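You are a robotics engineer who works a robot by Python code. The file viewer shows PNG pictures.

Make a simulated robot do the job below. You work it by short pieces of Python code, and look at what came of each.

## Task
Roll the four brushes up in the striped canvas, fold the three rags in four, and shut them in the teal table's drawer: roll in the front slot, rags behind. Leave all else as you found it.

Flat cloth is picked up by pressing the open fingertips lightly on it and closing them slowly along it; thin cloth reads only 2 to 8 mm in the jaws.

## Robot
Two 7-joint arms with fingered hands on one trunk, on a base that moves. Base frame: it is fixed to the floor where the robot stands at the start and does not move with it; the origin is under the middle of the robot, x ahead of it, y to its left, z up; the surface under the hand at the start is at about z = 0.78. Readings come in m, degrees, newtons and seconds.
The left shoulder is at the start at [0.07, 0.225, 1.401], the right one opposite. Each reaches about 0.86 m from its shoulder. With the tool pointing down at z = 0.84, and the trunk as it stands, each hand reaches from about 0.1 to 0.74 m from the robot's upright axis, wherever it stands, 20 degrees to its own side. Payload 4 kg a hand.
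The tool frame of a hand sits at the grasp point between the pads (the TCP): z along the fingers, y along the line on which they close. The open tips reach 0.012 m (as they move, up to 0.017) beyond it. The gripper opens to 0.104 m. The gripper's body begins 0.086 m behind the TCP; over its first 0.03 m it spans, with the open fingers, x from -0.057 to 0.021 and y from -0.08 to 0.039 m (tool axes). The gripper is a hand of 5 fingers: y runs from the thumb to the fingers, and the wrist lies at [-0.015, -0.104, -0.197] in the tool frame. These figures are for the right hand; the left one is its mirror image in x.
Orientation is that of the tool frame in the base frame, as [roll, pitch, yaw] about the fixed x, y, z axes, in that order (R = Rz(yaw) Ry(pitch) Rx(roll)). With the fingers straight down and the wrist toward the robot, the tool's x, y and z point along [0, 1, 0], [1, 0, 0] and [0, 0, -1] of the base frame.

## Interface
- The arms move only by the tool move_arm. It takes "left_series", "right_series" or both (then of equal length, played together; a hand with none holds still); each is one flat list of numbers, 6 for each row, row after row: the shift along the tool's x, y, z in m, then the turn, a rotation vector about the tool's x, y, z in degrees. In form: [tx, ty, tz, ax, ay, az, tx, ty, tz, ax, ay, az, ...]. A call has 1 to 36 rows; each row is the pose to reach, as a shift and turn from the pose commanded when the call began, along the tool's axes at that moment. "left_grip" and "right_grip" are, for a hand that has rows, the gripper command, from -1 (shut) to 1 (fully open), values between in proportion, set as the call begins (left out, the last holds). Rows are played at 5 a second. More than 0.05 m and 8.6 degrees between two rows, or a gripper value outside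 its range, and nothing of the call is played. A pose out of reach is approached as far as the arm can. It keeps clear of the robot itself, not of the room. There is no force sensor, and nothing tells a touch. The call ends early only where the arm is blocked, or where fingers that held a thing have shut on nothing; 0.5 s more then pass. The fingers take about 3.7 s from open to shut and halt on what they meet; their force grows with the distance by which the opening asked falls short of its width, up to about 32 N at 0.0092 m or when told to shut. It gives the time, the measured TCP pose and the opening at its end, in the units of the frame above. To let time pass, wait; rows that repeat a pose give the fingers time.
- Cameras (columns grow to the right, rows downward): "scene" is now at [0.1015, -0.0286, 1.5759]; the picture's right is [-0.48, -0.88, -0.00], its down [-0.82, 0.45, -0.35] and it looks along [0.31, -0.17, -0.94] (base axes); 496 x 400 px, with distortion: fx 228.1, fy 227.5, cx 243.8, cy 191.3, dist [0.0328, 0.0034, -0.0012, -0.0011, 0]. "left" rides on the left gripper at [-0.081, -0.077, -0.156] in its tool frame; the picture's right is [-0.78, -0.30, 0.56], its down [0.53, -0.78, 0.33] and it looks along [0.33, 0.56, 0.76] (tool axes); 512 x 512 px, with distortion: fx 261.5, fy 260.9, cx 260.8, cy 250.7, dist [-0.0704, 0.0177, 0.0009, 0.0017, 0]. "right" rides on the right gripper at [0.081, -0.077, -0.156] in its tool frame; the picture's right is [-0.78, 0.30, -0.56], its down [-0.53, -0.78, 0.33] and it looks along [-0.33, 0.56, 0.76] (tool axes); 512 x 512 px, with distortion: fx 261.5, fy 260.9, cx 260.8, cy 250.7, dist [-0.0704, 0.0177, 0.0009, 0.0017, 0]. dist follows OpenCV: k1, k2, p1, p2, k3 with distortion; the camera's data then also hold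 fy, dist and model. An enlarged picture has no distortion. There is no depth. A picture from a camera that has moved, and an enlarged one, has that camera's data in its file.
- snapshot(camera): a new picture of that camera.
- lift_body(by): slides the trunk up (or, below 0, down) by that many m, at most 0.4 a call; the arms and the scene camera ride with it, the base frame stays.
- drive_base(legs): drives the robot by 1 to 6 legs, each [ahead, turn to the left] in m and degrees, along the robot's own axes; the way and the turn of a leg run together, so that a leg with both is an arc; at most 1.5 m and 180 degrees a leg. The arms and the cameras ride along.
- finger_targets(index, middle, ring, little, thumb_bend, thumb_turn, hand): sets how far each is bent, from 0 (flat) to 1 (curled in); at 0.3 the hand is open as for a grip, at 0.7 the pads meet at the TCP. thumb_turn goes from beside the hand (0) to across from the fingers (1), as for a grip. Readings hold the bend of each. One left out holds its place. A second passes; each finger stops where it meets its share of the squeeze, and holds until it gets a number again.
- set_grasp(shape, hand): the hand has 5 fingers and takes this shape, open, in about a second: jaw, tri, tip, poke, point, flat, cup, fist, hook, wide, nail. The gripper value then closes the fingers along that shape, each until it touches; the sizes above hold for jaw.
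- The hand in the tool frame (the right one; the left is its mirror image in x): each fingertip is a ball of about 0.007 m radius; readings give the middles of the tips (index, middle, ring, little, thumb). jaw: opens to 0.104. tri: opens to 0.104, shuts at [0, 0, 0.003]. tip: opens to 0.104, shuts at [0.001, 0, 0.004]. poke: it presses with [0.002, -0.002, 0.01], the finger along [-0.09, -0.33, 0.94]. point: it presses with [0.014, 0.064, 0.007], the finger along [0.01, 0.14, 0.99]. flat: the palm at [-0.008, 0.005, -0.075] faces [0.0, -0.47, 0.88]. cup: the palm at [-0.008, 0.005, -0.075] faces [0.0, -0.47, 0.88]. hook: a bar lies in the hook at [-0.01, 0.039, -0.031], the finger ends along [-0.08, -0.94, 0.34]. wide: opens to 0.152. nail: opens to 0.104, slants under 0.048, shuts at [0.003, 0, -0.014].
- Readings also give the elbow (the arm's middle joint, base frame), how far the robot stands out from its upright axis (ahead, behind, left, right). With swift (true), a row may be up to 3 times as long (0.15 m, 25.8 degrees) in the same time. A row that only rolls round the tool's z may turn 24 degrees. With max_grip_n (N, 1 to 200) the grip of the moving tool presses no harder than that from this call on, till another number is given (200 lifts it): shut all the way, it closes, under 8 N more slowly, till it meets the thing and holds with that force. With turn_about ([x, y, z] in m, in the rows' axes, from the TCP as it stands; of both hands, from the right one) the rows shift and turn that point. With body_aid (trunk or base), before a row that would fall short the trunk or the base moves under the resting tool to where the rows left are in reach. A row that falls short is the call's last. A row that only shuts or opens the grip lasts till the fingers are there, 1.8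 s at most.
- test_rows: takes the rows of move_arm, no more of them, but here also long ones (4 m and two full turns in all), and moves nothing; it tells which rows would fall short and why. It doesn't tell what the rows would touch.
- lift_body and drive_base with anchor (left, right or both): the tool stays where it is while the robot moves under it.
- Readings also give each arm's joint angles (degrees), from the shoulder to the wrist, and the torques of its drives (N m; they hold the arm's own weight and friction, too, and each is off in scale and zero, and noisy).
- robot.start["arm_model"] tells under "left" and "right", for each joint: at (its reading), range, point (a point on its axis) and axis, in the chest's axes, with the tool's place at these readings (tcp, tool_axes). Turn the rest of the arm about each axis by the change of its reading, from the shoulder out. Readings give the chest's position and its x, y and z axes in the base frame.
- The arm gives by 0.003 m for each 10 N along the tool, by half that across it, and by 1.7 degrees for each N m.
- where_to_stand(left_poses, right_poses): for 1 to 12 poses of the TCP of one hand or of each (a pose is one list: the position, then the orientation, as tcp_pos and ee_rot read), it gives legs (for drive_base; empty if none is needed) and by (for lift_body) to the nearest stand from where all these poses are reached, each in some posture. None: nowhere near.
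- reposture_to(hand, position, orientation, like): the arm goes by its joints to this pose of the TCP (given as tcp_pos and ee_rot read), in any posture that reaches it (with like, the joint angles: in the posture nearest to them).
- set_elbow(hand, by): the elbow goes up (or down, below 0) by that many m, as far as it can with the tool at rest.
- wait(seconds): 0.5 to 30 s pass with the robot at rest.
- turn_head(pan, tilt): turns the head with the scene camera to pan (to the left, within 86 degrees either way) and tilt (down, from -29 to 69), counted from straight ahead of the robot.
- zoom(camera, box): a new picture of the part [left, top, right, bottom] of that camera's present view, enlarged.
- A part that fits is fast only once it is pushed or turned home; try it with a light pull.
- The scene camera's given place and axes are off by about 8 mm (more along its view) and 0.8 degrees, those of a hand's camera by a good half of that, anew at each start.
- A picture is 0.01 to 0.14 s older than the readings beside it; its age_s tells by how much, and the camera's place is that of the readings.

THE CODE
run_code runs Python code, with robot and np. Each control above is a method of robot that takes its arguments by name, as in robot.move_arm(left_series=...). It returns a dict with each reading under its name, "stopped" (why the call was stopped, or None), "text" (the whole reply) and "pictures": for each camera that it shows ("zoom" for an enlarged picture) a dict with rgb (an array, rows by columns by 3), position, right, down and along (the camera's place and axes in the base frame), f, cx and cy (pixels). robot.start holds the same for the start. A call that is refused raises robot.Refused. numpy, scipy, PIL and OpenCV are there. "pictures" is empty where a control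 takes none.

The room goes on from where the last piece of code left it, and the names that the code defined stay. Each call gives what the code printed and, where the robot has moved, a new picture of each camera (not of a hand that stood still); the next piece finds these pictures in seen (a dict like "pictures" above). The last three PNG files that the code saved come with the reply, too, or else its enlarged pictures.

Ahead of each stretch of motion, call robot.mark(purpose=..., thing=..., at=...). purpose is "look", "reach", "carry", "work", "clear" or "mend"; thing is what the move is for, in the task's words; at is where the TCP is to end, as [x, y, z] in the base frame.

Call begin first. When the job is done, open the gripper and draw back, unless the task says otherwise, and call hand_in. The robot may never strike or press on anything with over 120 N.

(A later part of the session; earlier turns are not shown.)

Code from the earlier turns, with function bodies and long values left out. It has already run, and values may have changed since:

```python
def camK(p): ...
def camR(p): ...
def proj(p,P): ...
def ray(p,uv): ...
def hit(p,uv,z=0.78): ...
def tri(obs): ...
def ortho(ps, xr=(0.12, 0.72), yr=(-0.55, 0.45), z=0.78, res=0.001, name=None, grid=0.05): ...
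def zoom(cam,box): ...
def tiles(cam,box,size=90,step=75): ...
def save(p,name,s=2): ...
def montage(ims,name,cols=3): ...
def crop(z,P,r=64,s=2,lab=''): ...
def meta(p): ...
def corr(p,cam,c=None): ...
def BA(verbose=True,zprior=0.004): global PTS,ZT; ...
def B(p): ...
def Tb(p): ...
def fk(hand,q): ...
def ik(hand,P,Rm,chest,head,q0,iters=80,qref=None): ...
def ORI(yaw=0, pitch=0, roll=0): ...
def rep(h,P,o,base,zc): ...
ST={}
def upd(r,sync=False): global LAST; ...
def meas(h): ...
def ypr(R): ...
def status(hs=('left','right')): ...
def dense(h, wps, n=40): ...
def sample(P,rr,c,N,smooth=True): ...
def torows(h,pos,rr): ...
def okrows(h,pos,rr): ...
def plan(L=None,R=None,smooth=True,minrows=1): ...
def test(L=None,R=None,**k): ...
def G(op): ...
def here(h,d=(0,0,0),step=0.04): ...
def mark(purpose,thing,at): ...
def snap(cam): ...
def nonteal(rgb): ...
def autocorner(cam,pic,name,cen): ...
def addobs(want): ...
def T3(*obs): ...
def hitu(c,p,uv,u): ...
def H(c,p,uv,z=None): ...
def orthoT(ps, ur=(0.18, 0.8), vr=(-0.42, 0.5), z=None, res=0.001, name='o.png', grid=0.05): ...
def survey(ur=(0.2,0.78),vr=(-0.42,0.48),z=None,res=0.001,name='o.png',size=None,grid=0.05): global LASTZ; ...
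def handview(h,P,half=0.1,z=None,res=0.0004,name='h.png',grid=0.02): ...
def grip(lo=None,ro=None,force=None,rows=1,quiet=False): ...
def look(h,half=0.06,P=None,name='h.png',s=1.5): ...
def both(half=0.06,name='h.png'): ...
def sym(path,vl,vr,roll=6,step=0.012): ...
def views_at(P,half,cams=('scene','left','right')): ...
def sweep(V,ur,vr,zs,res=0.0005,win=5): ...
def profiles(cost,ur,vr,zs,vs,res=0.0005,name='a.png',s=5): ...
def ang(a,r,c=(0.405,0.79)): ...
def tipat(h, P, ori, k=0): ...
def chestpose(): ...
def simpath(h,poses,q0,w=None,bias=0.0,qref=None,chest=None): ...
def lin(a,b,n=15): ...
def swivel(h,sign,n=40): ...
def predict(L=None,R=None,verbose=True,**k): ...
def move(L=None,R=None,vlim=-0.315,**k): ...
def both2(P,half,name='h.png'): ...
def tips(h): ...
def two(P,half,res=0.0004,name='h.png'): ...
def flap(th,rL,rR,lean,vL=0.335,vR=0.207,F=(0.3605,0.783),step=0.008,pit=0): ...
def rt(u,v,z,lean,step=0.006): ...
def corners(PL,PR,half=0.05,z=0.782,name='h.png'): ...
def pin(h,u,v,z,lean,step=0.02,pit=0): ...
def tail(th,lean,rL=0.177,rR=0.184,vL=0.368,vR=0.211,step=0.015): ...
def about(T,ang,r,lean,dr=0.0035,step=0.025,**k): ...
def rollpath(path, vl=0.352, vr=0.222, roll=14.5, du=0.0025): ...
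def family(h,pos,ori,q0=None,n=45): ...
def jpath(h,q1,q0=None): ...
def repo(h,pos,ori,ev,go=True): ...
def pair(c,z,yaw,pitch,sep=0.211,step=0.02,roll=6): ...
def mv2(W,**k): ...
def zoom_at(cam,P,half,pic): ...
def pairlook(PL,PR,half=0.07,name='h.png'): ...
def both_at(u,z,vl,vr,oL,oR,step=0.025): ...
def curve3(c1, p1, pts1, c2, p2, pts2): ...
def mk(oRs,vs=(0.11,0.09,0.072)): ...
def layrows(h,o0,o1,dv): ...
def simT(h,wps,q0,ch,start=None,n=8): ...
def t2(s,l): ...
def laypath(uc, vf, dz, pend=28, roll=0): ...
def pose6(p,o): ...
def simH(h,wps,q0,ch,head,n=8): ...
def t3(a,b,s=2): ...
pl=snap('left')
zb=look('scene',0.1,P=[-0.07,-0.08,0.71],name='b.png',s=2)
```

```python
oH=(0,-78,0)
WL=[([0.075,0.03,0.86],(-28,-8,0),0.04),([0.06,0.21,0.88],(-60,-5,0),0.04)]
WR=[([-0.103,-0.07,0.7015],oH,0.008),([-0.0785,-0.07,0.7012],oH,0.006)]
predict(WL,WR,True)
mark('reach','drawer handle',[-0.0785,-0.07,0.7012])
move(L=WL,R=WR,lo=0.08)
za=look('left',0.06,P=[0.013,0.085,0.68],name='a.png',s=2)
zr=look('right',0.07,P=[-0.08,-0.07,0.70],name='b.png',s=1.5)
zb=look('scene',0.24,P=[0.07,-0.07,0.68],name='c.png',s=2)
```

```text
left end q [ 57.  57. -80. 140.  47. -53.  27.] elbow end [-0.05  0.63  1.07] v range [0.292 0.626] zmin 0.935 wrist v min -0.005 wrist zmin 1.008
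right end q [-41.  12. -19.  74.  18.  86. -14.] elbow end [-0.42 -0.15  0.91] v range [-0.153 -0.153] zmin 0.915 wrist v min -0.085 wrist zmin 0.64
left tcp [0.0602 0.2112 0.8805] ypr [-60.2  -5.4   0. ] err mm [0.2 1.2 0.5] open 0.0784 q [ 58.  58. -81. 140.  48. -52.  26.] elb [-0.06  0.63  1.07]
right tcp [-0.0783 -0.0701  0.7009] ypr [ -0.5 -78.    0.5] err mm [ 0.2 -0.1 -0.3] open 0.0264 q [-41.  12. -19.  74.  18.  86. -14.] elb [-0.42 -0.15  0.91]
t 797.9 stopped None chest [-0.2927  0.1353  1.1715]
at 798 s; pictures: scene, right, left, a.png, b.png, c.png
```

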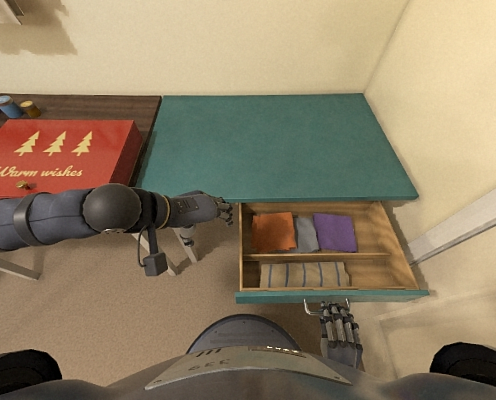

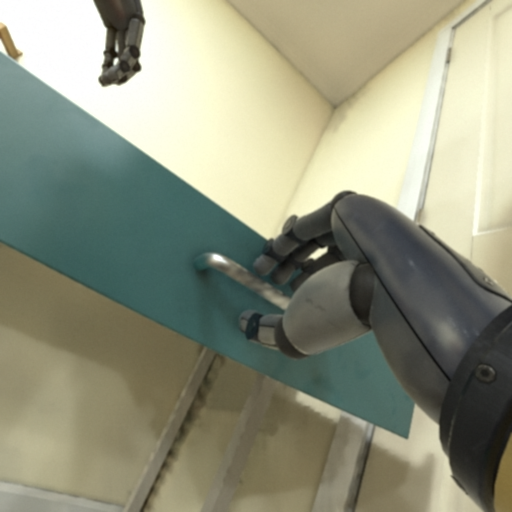

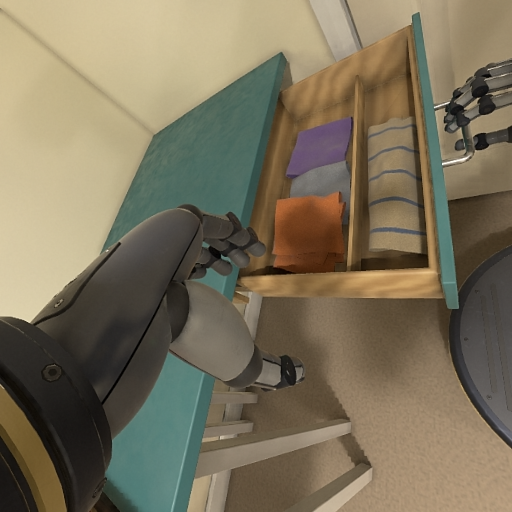

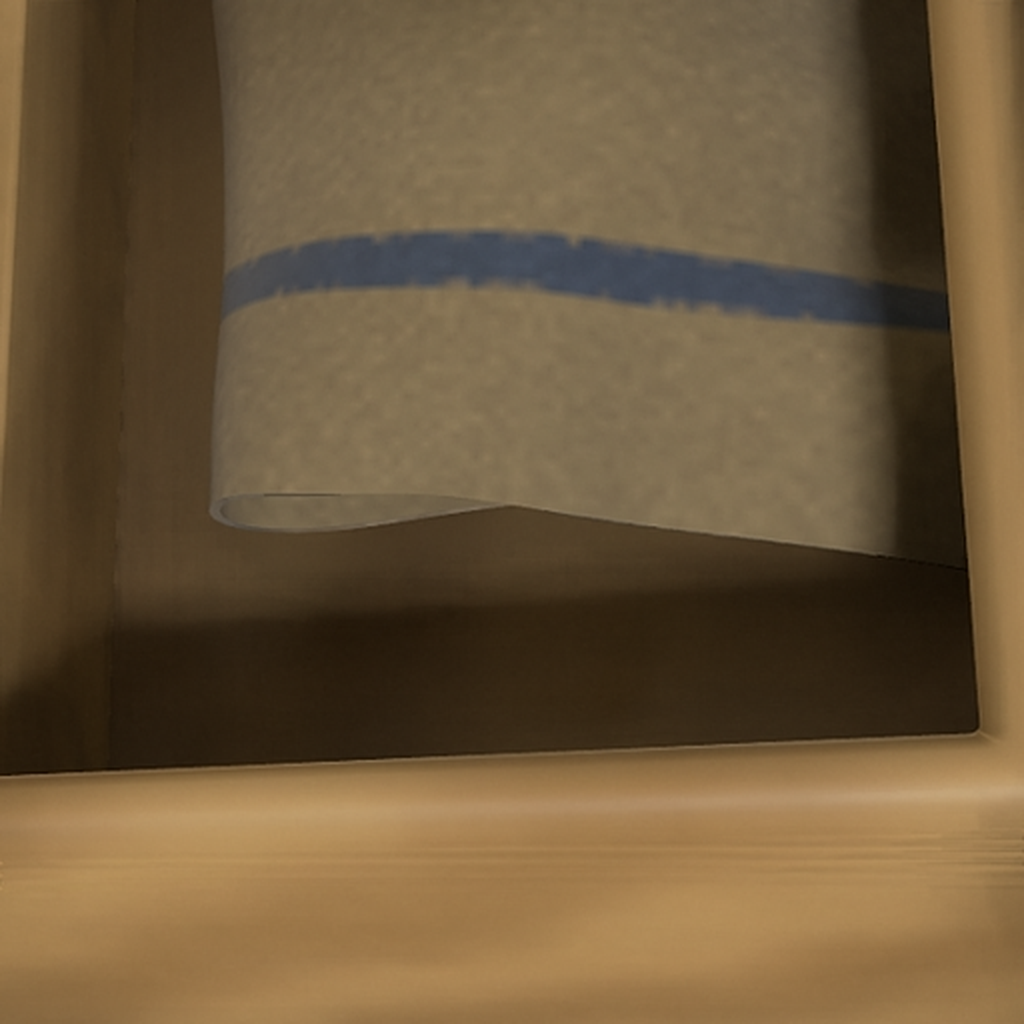

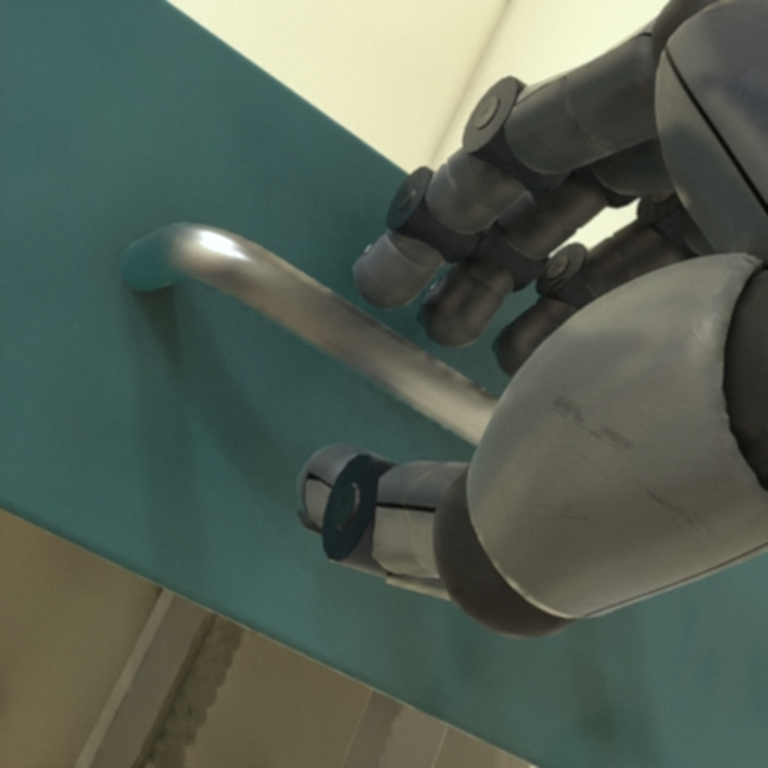

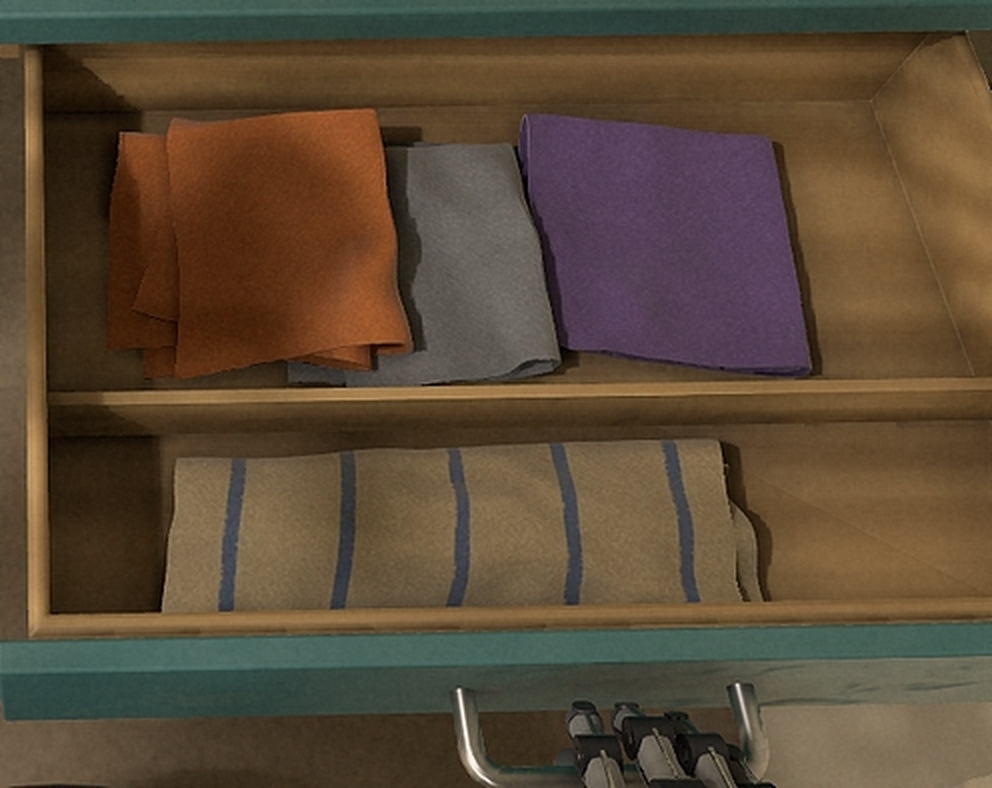

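```python
zl=look('left',0.16,P=[0.013,-0.03,0.68],name='a.png',s=2)
zs=look('scene',0.16,P=[0.013,-0.03,0.68],name='b.png',s=2)
def proj_(pic,Pt):
    X=B(Pt)-np.array(pic['position'])
    d=X@np.array(pic['along'])
    return np.stack([pic['cx']+pic['f']*(X@np.array(pic['right']))/d, pic['cy']+pic['f']*(X@np.array(pic['down']))/d],-1)
from scipy.ndimage import map_coordinates
def blue_(pic,Pt):
    uv=proj_(pic,Pt); im=pic['rgb'].astype(float)
    b=(im[...,2]-im[...,0])/(im.sum(-1)+10)
    return map_coordinates(b,[uv[:,1],uv[:,0]],order=1)
for vc_ in [0.065,0.018,-0.032,-0.082,-0.132]:
    row=[]
    for u_ in np.arange(0.046,-0.012,-0.008):
        best=None
        for z_ in np.arange(0.668,0.72,0.001):
            vs=np.linspace(vc_-0.02,vc_+0.02,81); Pt=np.stack([np.full(81,u_),vs,np.full(81,z_)],1)
            a_=blue_(zl,Pt); b_=blue_(zs,Pt)
            if a_.std()<0.02 or b_.std()<0.02: continue
            c_=np.corrcoef(a_,b_)[0,1]
            if best is None or c_>best[0]: best=(c_,z_)
        row.append(None if best is None else round((best[1]-0.667)*1000))
    print(vc_,row)
```

```text
0.065 [1, 11, 16, 18, 19, 18, 13, 11]
0.018 [5, 11, 15, 19, 20, 22, 20, 15]
-0.032 [5, 10, 11, 20, 23, 22, 21, 20]
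-0.082 [2, 6, 12, 17, 19, 19, 20, 19]
-0.132 [8, 11, 11, 12, 15, 16, 15, 10]
at 798 s; pictures: a.png, b.png
```

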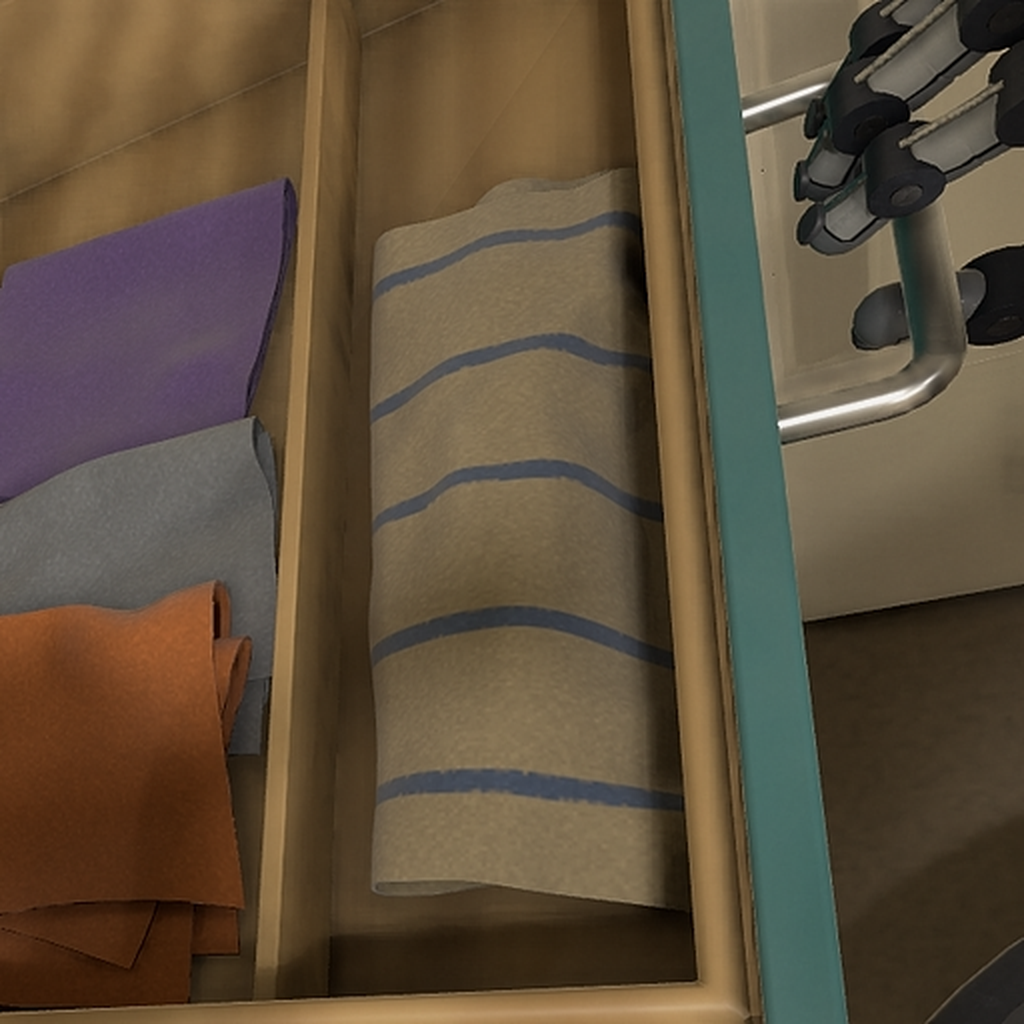

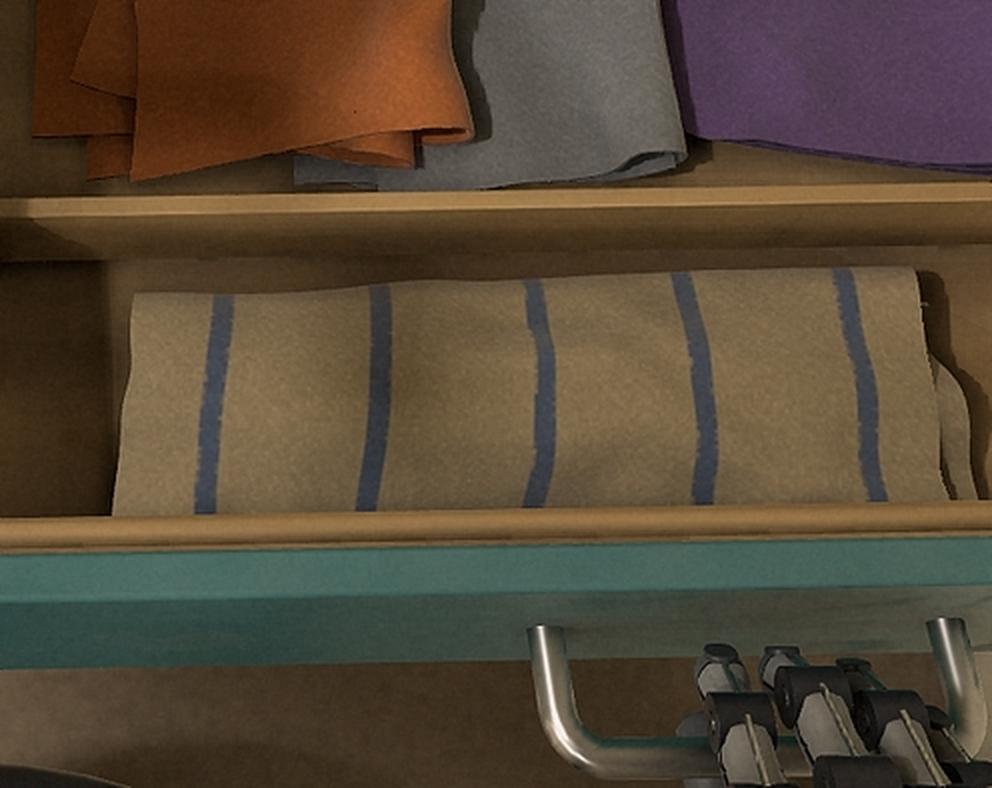

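```python
from PIL import Image
def enh(pic,name,g=0.45,s=2):
    im=pic['rgb'].astype(float)/255
    im=np.clip(im/np.percentile(im,97),0,1)**g
    Image.fromarray((im*255).astype(np.uint8)).resize((im.shape[1]*s,im.shape[0]*s),Image.BICUBIC).save(name)
z1=look('left',0.035,P=[-0.015,0.085,0.672],name='x.png',s=1)
enh(z1,'a.png',0.6)
z2=look('left',0.06,P=[-0.015,-0.13,0.675],name='x.png',s=1)
enh(z2,'b.png',0.6)
orthoT([('left',pl)],(-0.045,0.02),(-0.18,0.10),0.675,0.00025,'c.png',0.02)
im=np.asarray(Image.open('c.png').convert('RGB')).astype(float)/255
Image.fromarray((np.clip(im*2.2,0,1)**0.7*255).astype(np.uint8)).save('c.png')
print(Tb(np.array(z1['position'])))
```

```text
[-0.0564  0.251   1.0287]
at 798 s; pictures: x.png, b.png, c.png
```

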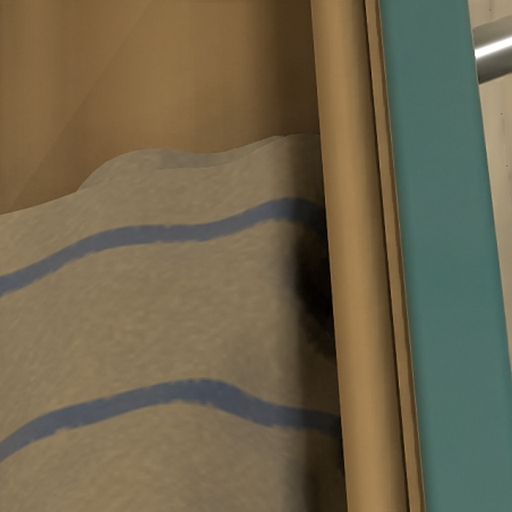

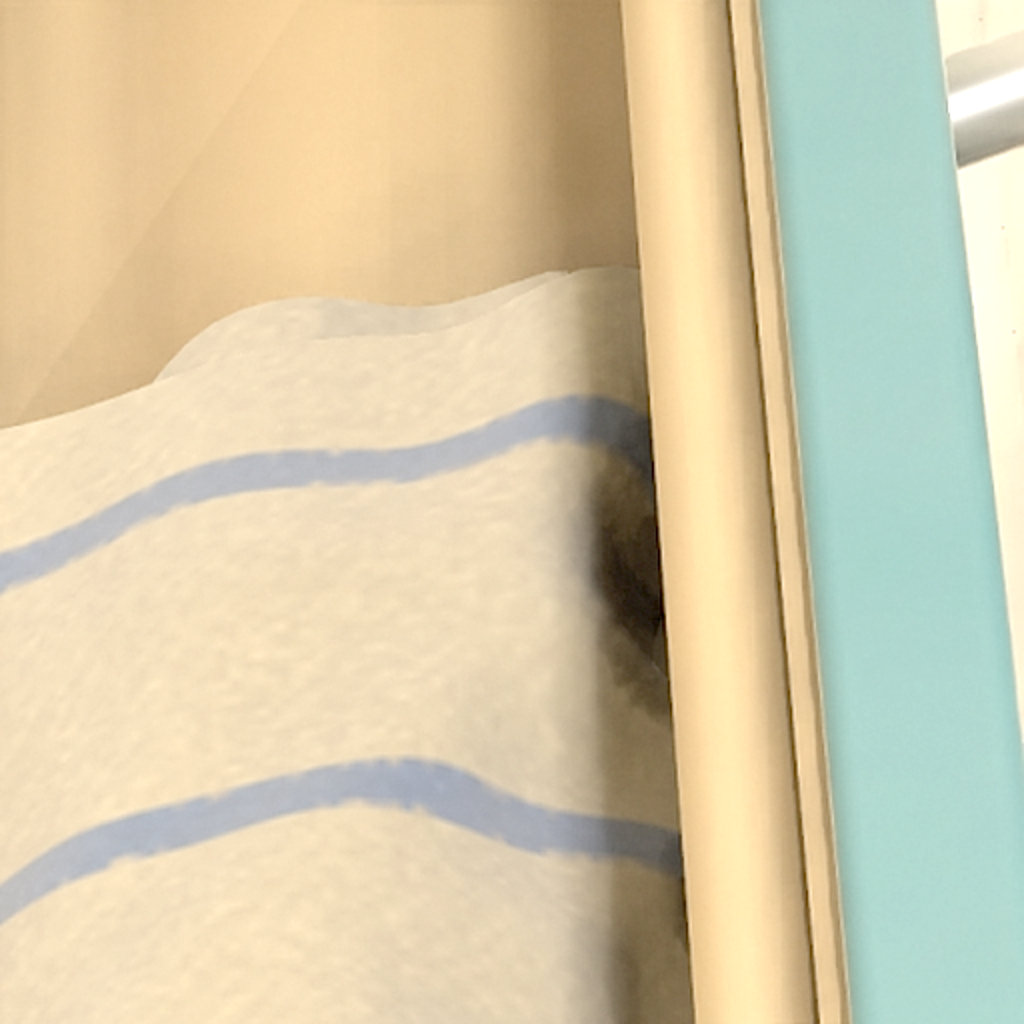

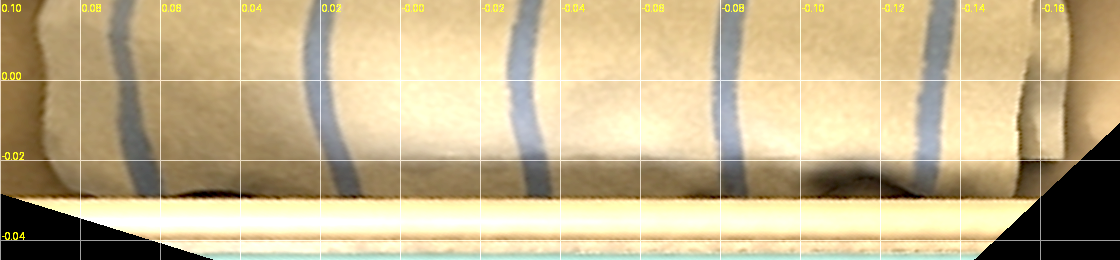

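View a.png

```text
The path a.png is not an absolute path, it should start with `/`. Maybe you meant /a.png?
```

```python
enh(z1,'a.png',0.6)
enh(zb if False else za,'b.png',0.6)
```

```text
at 798 s; pictures: a.png, b.png
```

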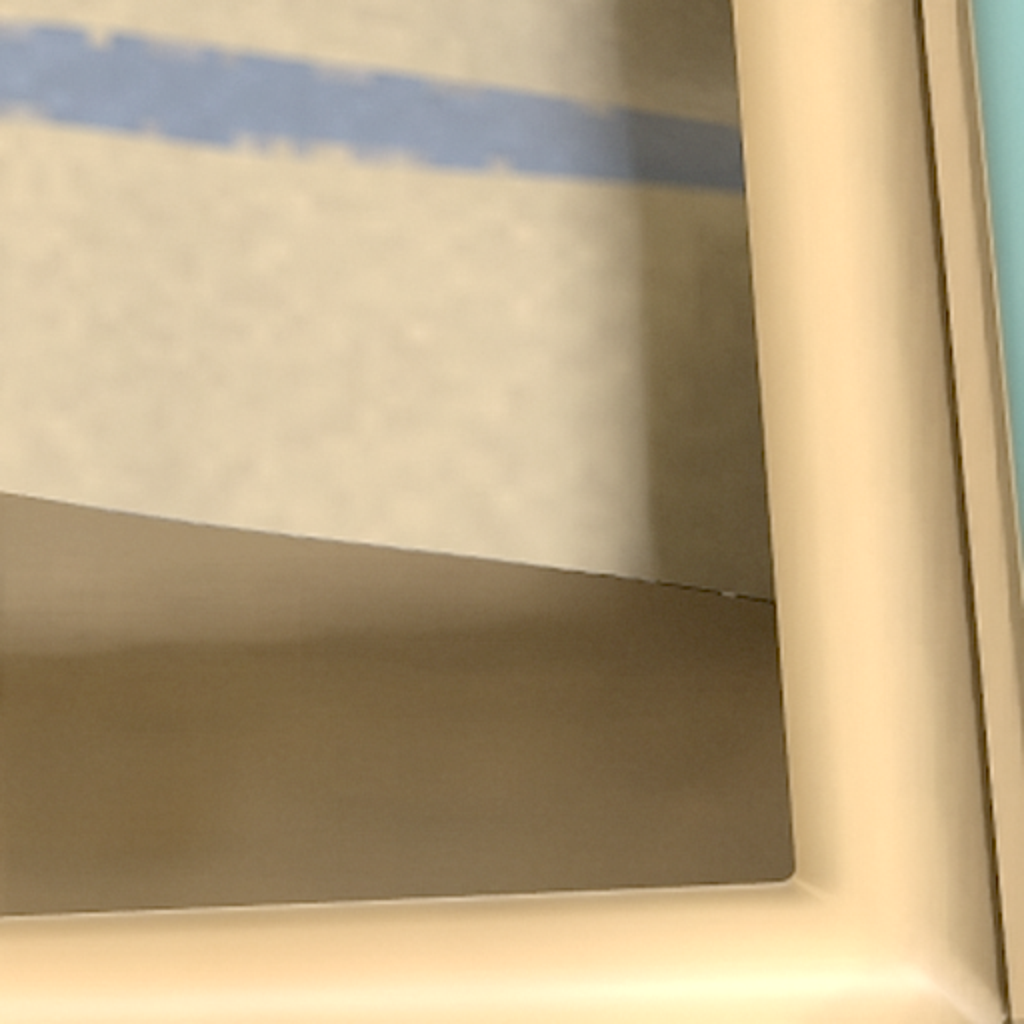

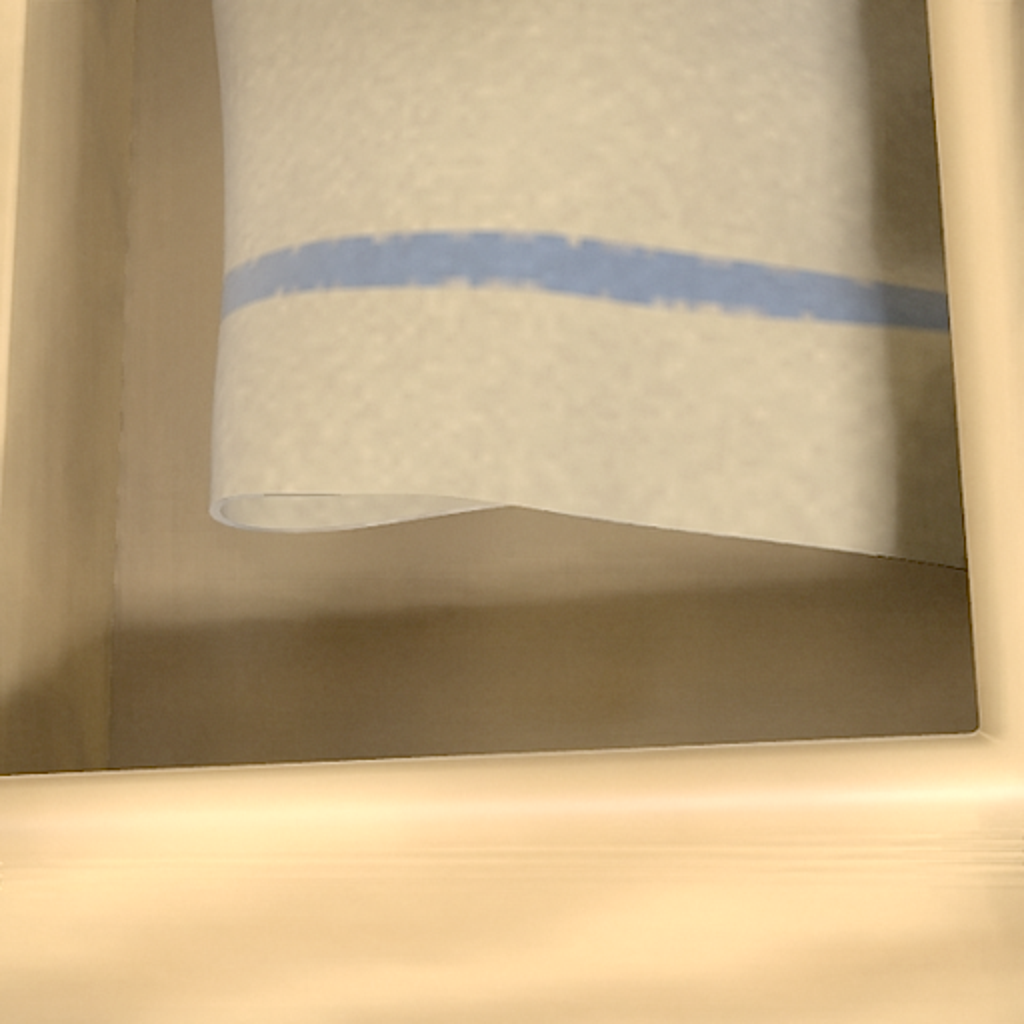

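```python
WR=[([-0.072,-0.07,0.7012],oH,0.0035),([-0.055,-0.07,0.7012],oH,0.009),([0.19,-0.07,0.7012],oH,0.016),([0.215,-0.07,0.7012],oH,0.009)]
predict(None,WR+[([0.238,-0.07,0.7012],oH,0.005)],True)
test(R=WR+[([0.238,-0.07,0.7012],oH,0.005)])
mark('work','drawer',[0.2355,-0.07,0.7012])
grip(ro=0.0,force=32)
print(ST['right_opening'],ST['right_fingertips'])
move(R=WR)
print(ST['right_opening'],ST['right_fingertips'],ST['right_joint torques'])
zr=look('right',0.07,P=[0.215,-0.07,0.70],name='b.png',s=1.5)
zb=look('scene',0.24,P=[0.2,-0.07,0.72],name='c.png',s=2)
```

```text
right end q [ -0.   8. -18.  55.  21.  63. -10.] elbow end [-0.21 -0.13  0.84] v range [-0.153 -0.13 ] zmin 0.844 wrist v min -0.085 wrist zmin 0.64
rows 28 every row is in reach
right fingertips at the last pose, as now bent (base frame): [[0.233, -0.104, 0.72], [0.23, -0.121, 0.721], [0.223, -0.137, 0.722], [0.21, -0.149, 0.727], [0.222, -0.109, 0.679]]
right open 0.0 err [ 1.1 -0.2 -0.9] tips [[7.2, 2.8, 4.1], [-10.9, 4.3, 1.9], [-27.2, 6.3, 0.2], [-41.7, 5.5, -11.9], [-0.2, -7.3, 3.2]] t 799.4
0.0 [[0.0072, 0.0028, 0.0041], [-0.0109, 0.0043, 0.0019], [-0.0272, 0.0063, 0.0002], [-0.0417, 0.0055, -0.0119], [-0.0002, -0.0073, 0.0032]]
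right tcp [ 0.2112 -0.0696  0.6973] ypr [  1.2 -78.   -1. ] err mm [-3.8  0.4 -3.9] open 0.0 q [ -4.   8. -17.  58.  20.  64. -10.] elb [-0.23 -0.13  0.84]
t 804.4 stopped None chest [-0.2926  0.1352  1.1715]
0.0 [[0.0059, 0.0018, 0.0024], [-0.0101, 0.0021, 0.0003], [-0.0262, -0.0011, -0.0016], [-0.0419, 0.0048, -0.0121], [-0.0011, -0.0027, 0.0023]] [13.12, 0.53, 3.26, 10.05, 0.21, 2.07, 0.15]
at 804 s; pictures: scene, right, b.png, c.png
```

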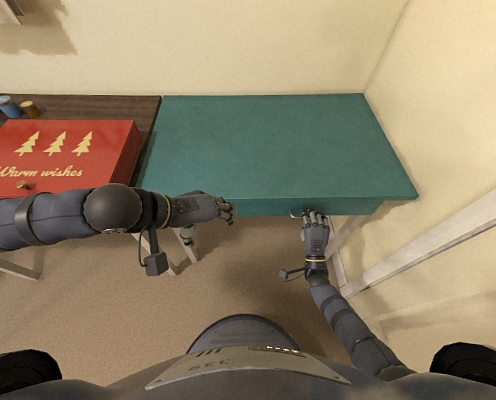

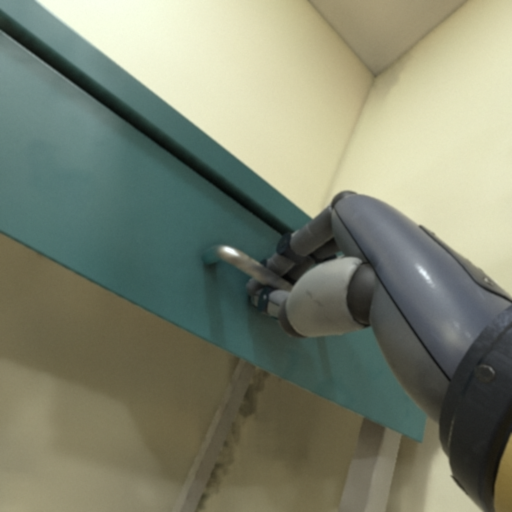

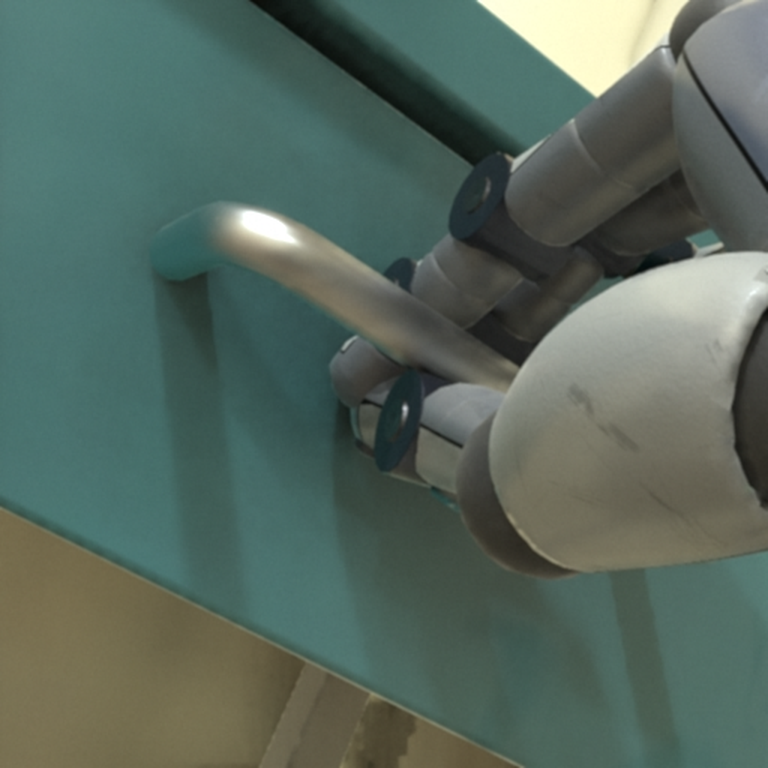

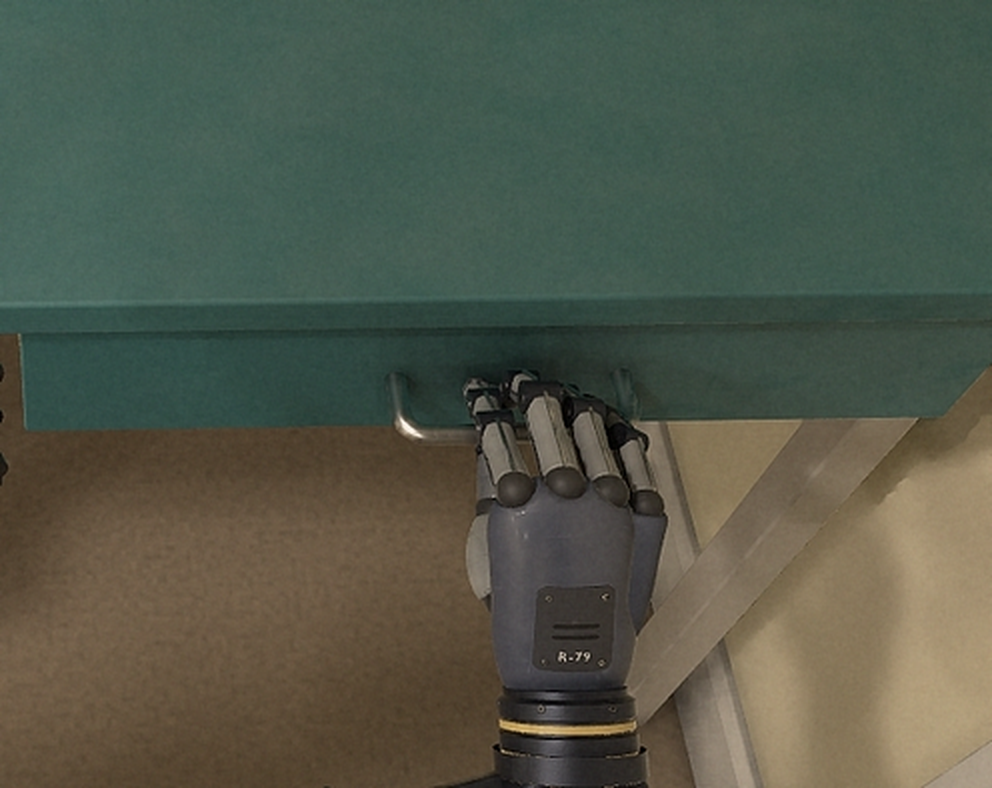

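```python
zs=look('scene',0.1,P=[0.21,-0.06,0.71],name='b.png',s=2)
orthoT([('scene',zs)],(0.15,0.27),(-0.16,0.0),0.7013,0.0002,'c.png',0.01)
print(tips('right'))
```

```text
[[ 0.2139 -0.0637  0.6985]
 [ 0.212  -0.0797  0.6993]
 [ 0.2096 -0.0958  0.6966]
 [ 0.2006 -0.1115  0.7047]
 [ 0.2129 -0.0707  0.6942]]
at 804 s; pictures: b.png, c.png
```

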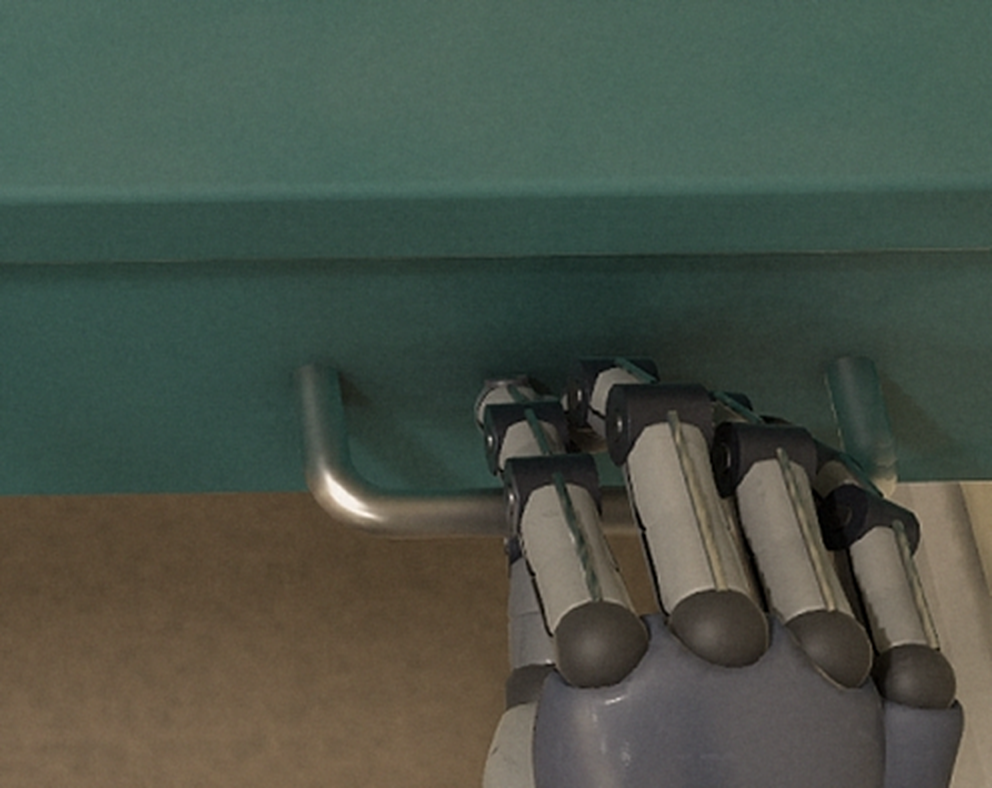

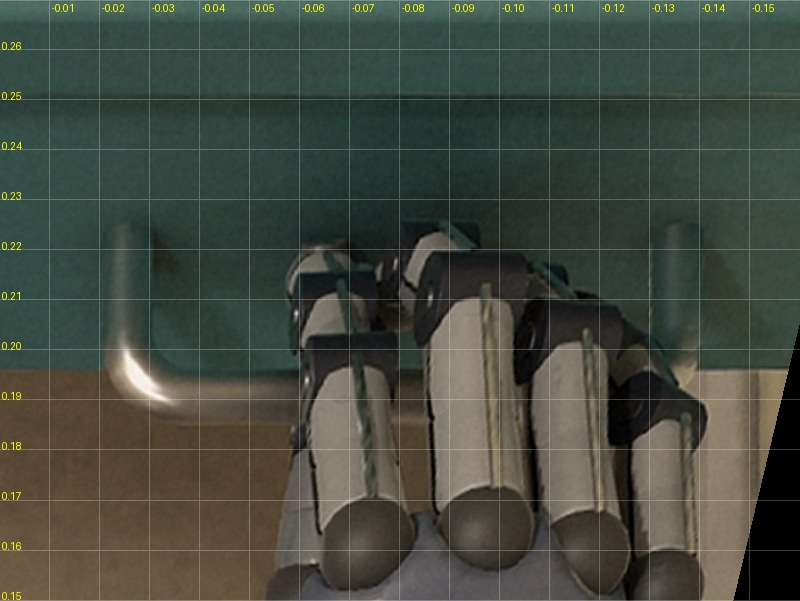

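```python
mark('work','drawer',[0.251,-0.07,0.7012])
move(R=[([0.242,-0.07,0.7012],oH,0.007),([0.2515,-0.07,0.7012],oH,0.0035)])
print(ST['right_fingertips'],ST['right_joint torques']); print(tips('right'))
zs=look('scene',0.1,P=[0.23,-0.06,0.71],name='b.png',s=2)
orthoT([('scene',zs)],(0.17,0.29),(-0.16,0.0),0.7013,0.0002,'c.png',0.01)
```

```text
right tcp [ 0.2451 -0.0696  0.6972] ypr [  1.1 -78.   -1. ] err mm [-6.4  0.4 -4. ] open 0.0 q [  1.   7. -17.  52.  20.  64.  -9.] elb [-0.2  -0.12  0.84]
t 806.1 stopped None chest [-0.2933  0.135   1.1715]
[[0.0059, 0.0018, 0.0024], [-0.0101, 0.0021, 0.0003], [-0.0262, -0.0011, -0.0016], [-0.0419, 0.0048, -0.0121], [-0.0011, -0.0027, 0.0023]] [17.2, 0.33, 3.15, 10.22, 0.17, 1.69, 0.15]
[[ 0.2478 -0.0637  0.6984]
 [ 0.2459 -0.0797  0.6992]
 [ 0.2434 -0.0958  0.6965]
 [ 0.2344 -0.1115  0.7046]
 [ 0.2468 -0.0707  0.6941]]
at 806 s; pictures: scene, right, b.png, c.png
```

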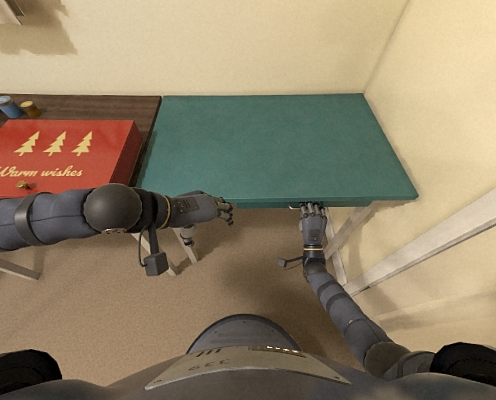

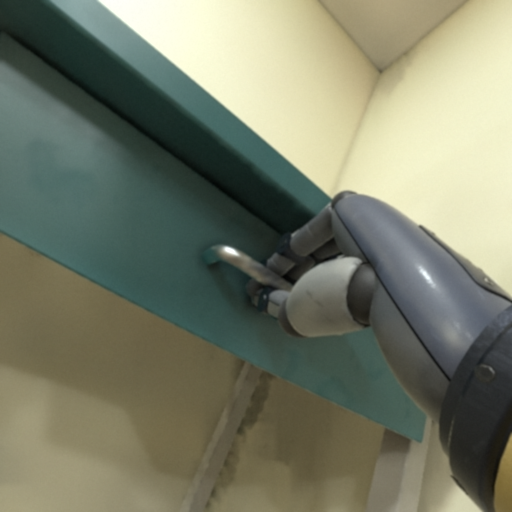

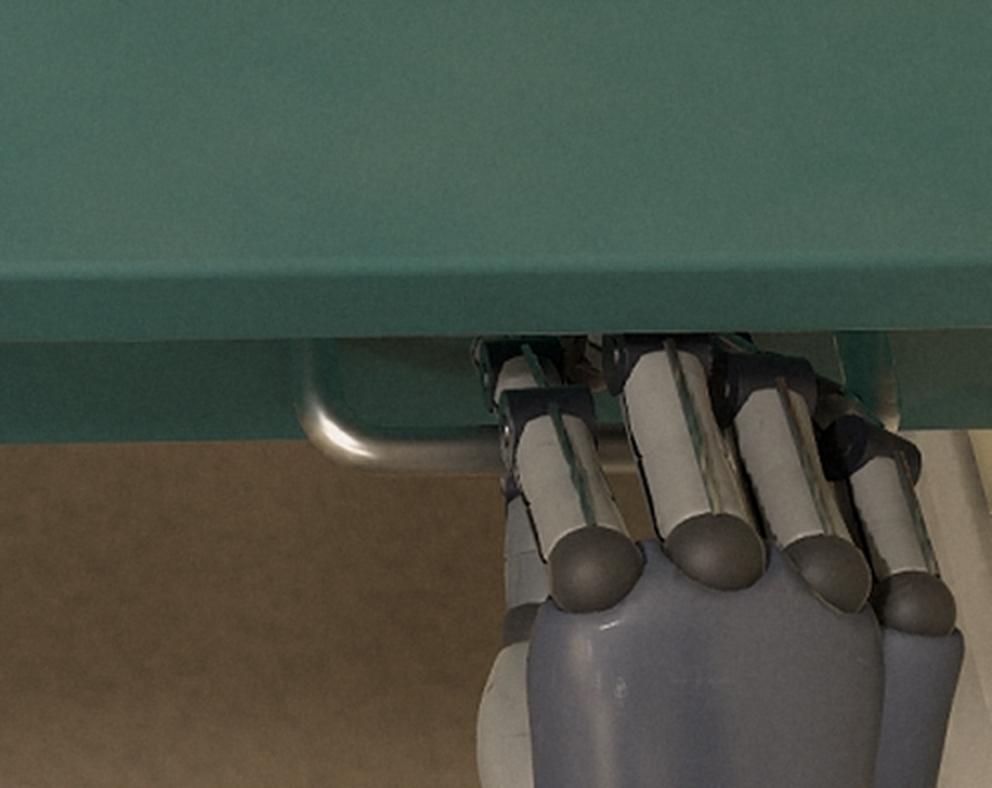

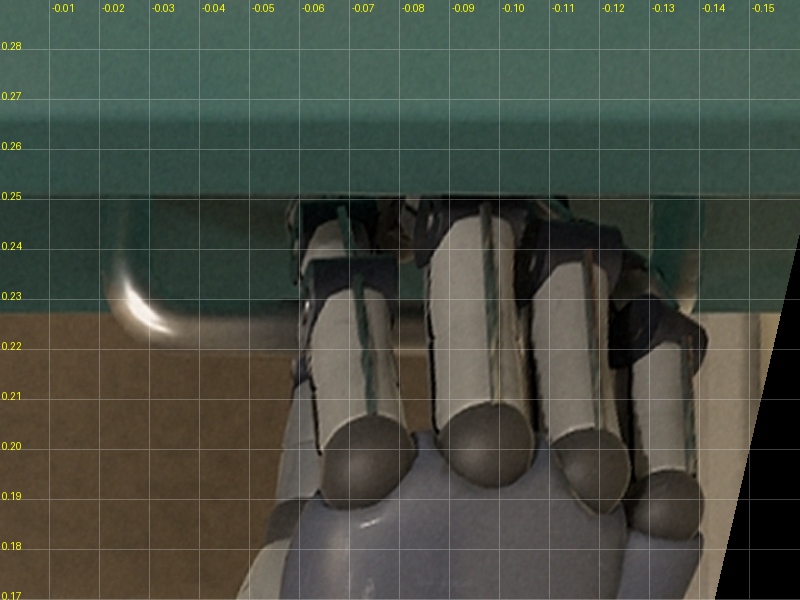

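```python
mark('clear','drawer handle',[0.08,-0.08,0.72])
move(R=[([0.239,-0.07,0.7005],oH,0.0021)],ro=0.03)
print(ST['right_fingertips']); print(tips('right'))
zr=look('right',0.07,P=[0.225,-0.07,0.70],name='b.png',s=1.5)
```

```text
right tcp [ 0.2377 -0.0701  0.6924] ypr [ -0.6 -77.5   0.9] err mm [-1.3 -0.1 -8.1] open 0.0319 q [  0.   7. -17.  53.  20.  64.  -9.] elb [-0.2  -0.13  0.84]
t 808.8 stopped None chest [-0.2909  0.1347  1.1714]
[[0.0068, 0.0292, 0.0043], [-0.0105, 0.0225, 0.0037], [-0.0267, 0.0221, 0.0002], [-0.0416, 0.0236, -0.0119], [0.0003, -0.0229, 0.0029]]
[[ 0.2482 -0.0633  0.72  ]
 [ 0.2462 -0.0806  0.7135]
 [ 0.2428 -0.0968  0.7138]
 [ 0.2314 -0.1118  0.7179]
 [ 0.2356 -0.0697  0.6694]]
at 809 s; pictures: scene, right, b.png
```

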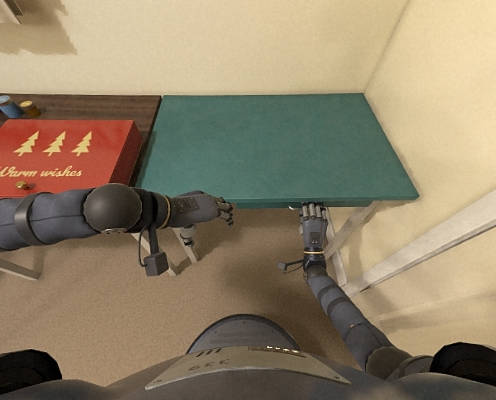

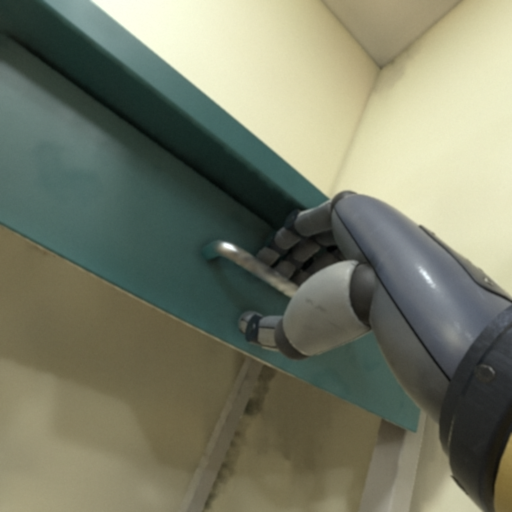

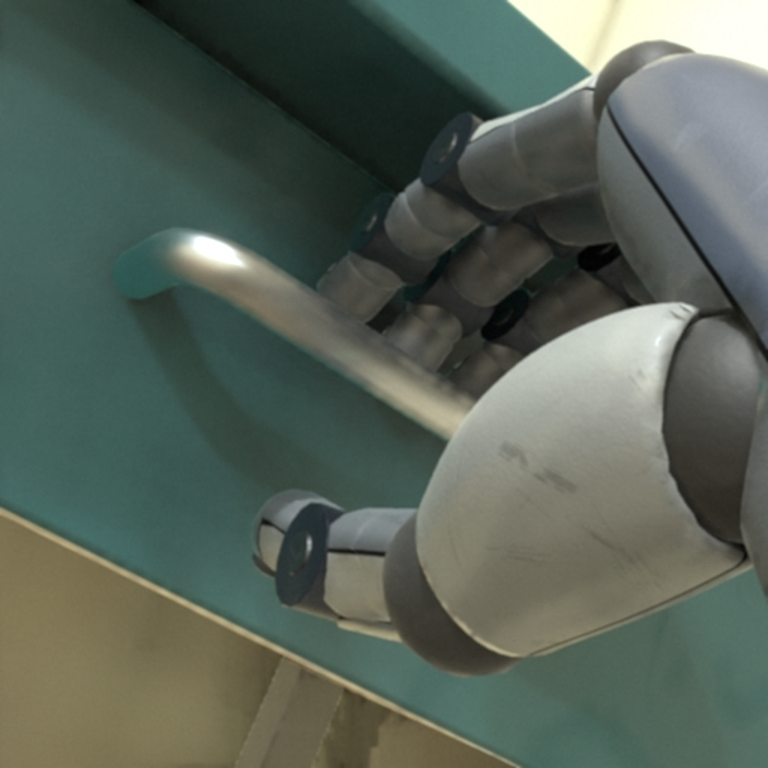

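```python
move(R=[([0.227,-0.07,0.697],oH,0.007),([0.205,-0.07,0.700],oH,0.011),([0.17,-0.07,0.702],oH,0.018)])
move(R=[([0.06,-0.08,0.715],oH,0.028)],ro=0.08)
zs=look('scene',0.1,P=[0.23,-0.06,0.71],name='b.png',s=2)
orthoT([('scene',zs)],(0.17,0.29),(-0.16,0.0),0.7013,0.0002,'c.png',0.01)
status()
```

```text
right tcp [ 0.1703 -0.0697  0.7018] ypr [ -0.5 -78.    0.5] err mm [ 0.3  0.3 -0.2] open 0.0291 q [-11.  10. -17.  65.  21.  64. -12.] elb [-0.27 -0.14  0.85]
t 810.6 stopped None chest [-0.2927  0.1356  1.1716]
right tcp [ 0.061  -0.0801  0.7151] ypr [  0. -78.  -0.] err mm [ 1.  -0.1  0.1] open 0.0797 q [-28.  13. -16.  78.  20.  69. -13.] elb [-0.36 -0.16  0.88]
t 812.1 stopped None chest [-0.2925  0.1355  1.1716]
left tcp [0.0603 0.2108 0.88  ] ypr [-60.1  -5.2  -0.1] err mm [ 0.3  0.8 -0. ] open 0.0784 q [ 58.  58. -81. 140.  47. -52.  27.] elb [-0.06  0.63  1.07]
right tcp [ 0.061  -0.0801  0.7151] ypr [  0. -78.  -0.] err mm [ 1.  -0.1  0.1] open 0.0797 q [-28.  13. -16.  78.  20.  69. -13.] elb [-0.36 -0.16  0.88]
t 812.1 stopped None chest [-0.2925  0.1355  1.1716]
at 812 s; pictures: scene, right, b.png, c.png
```

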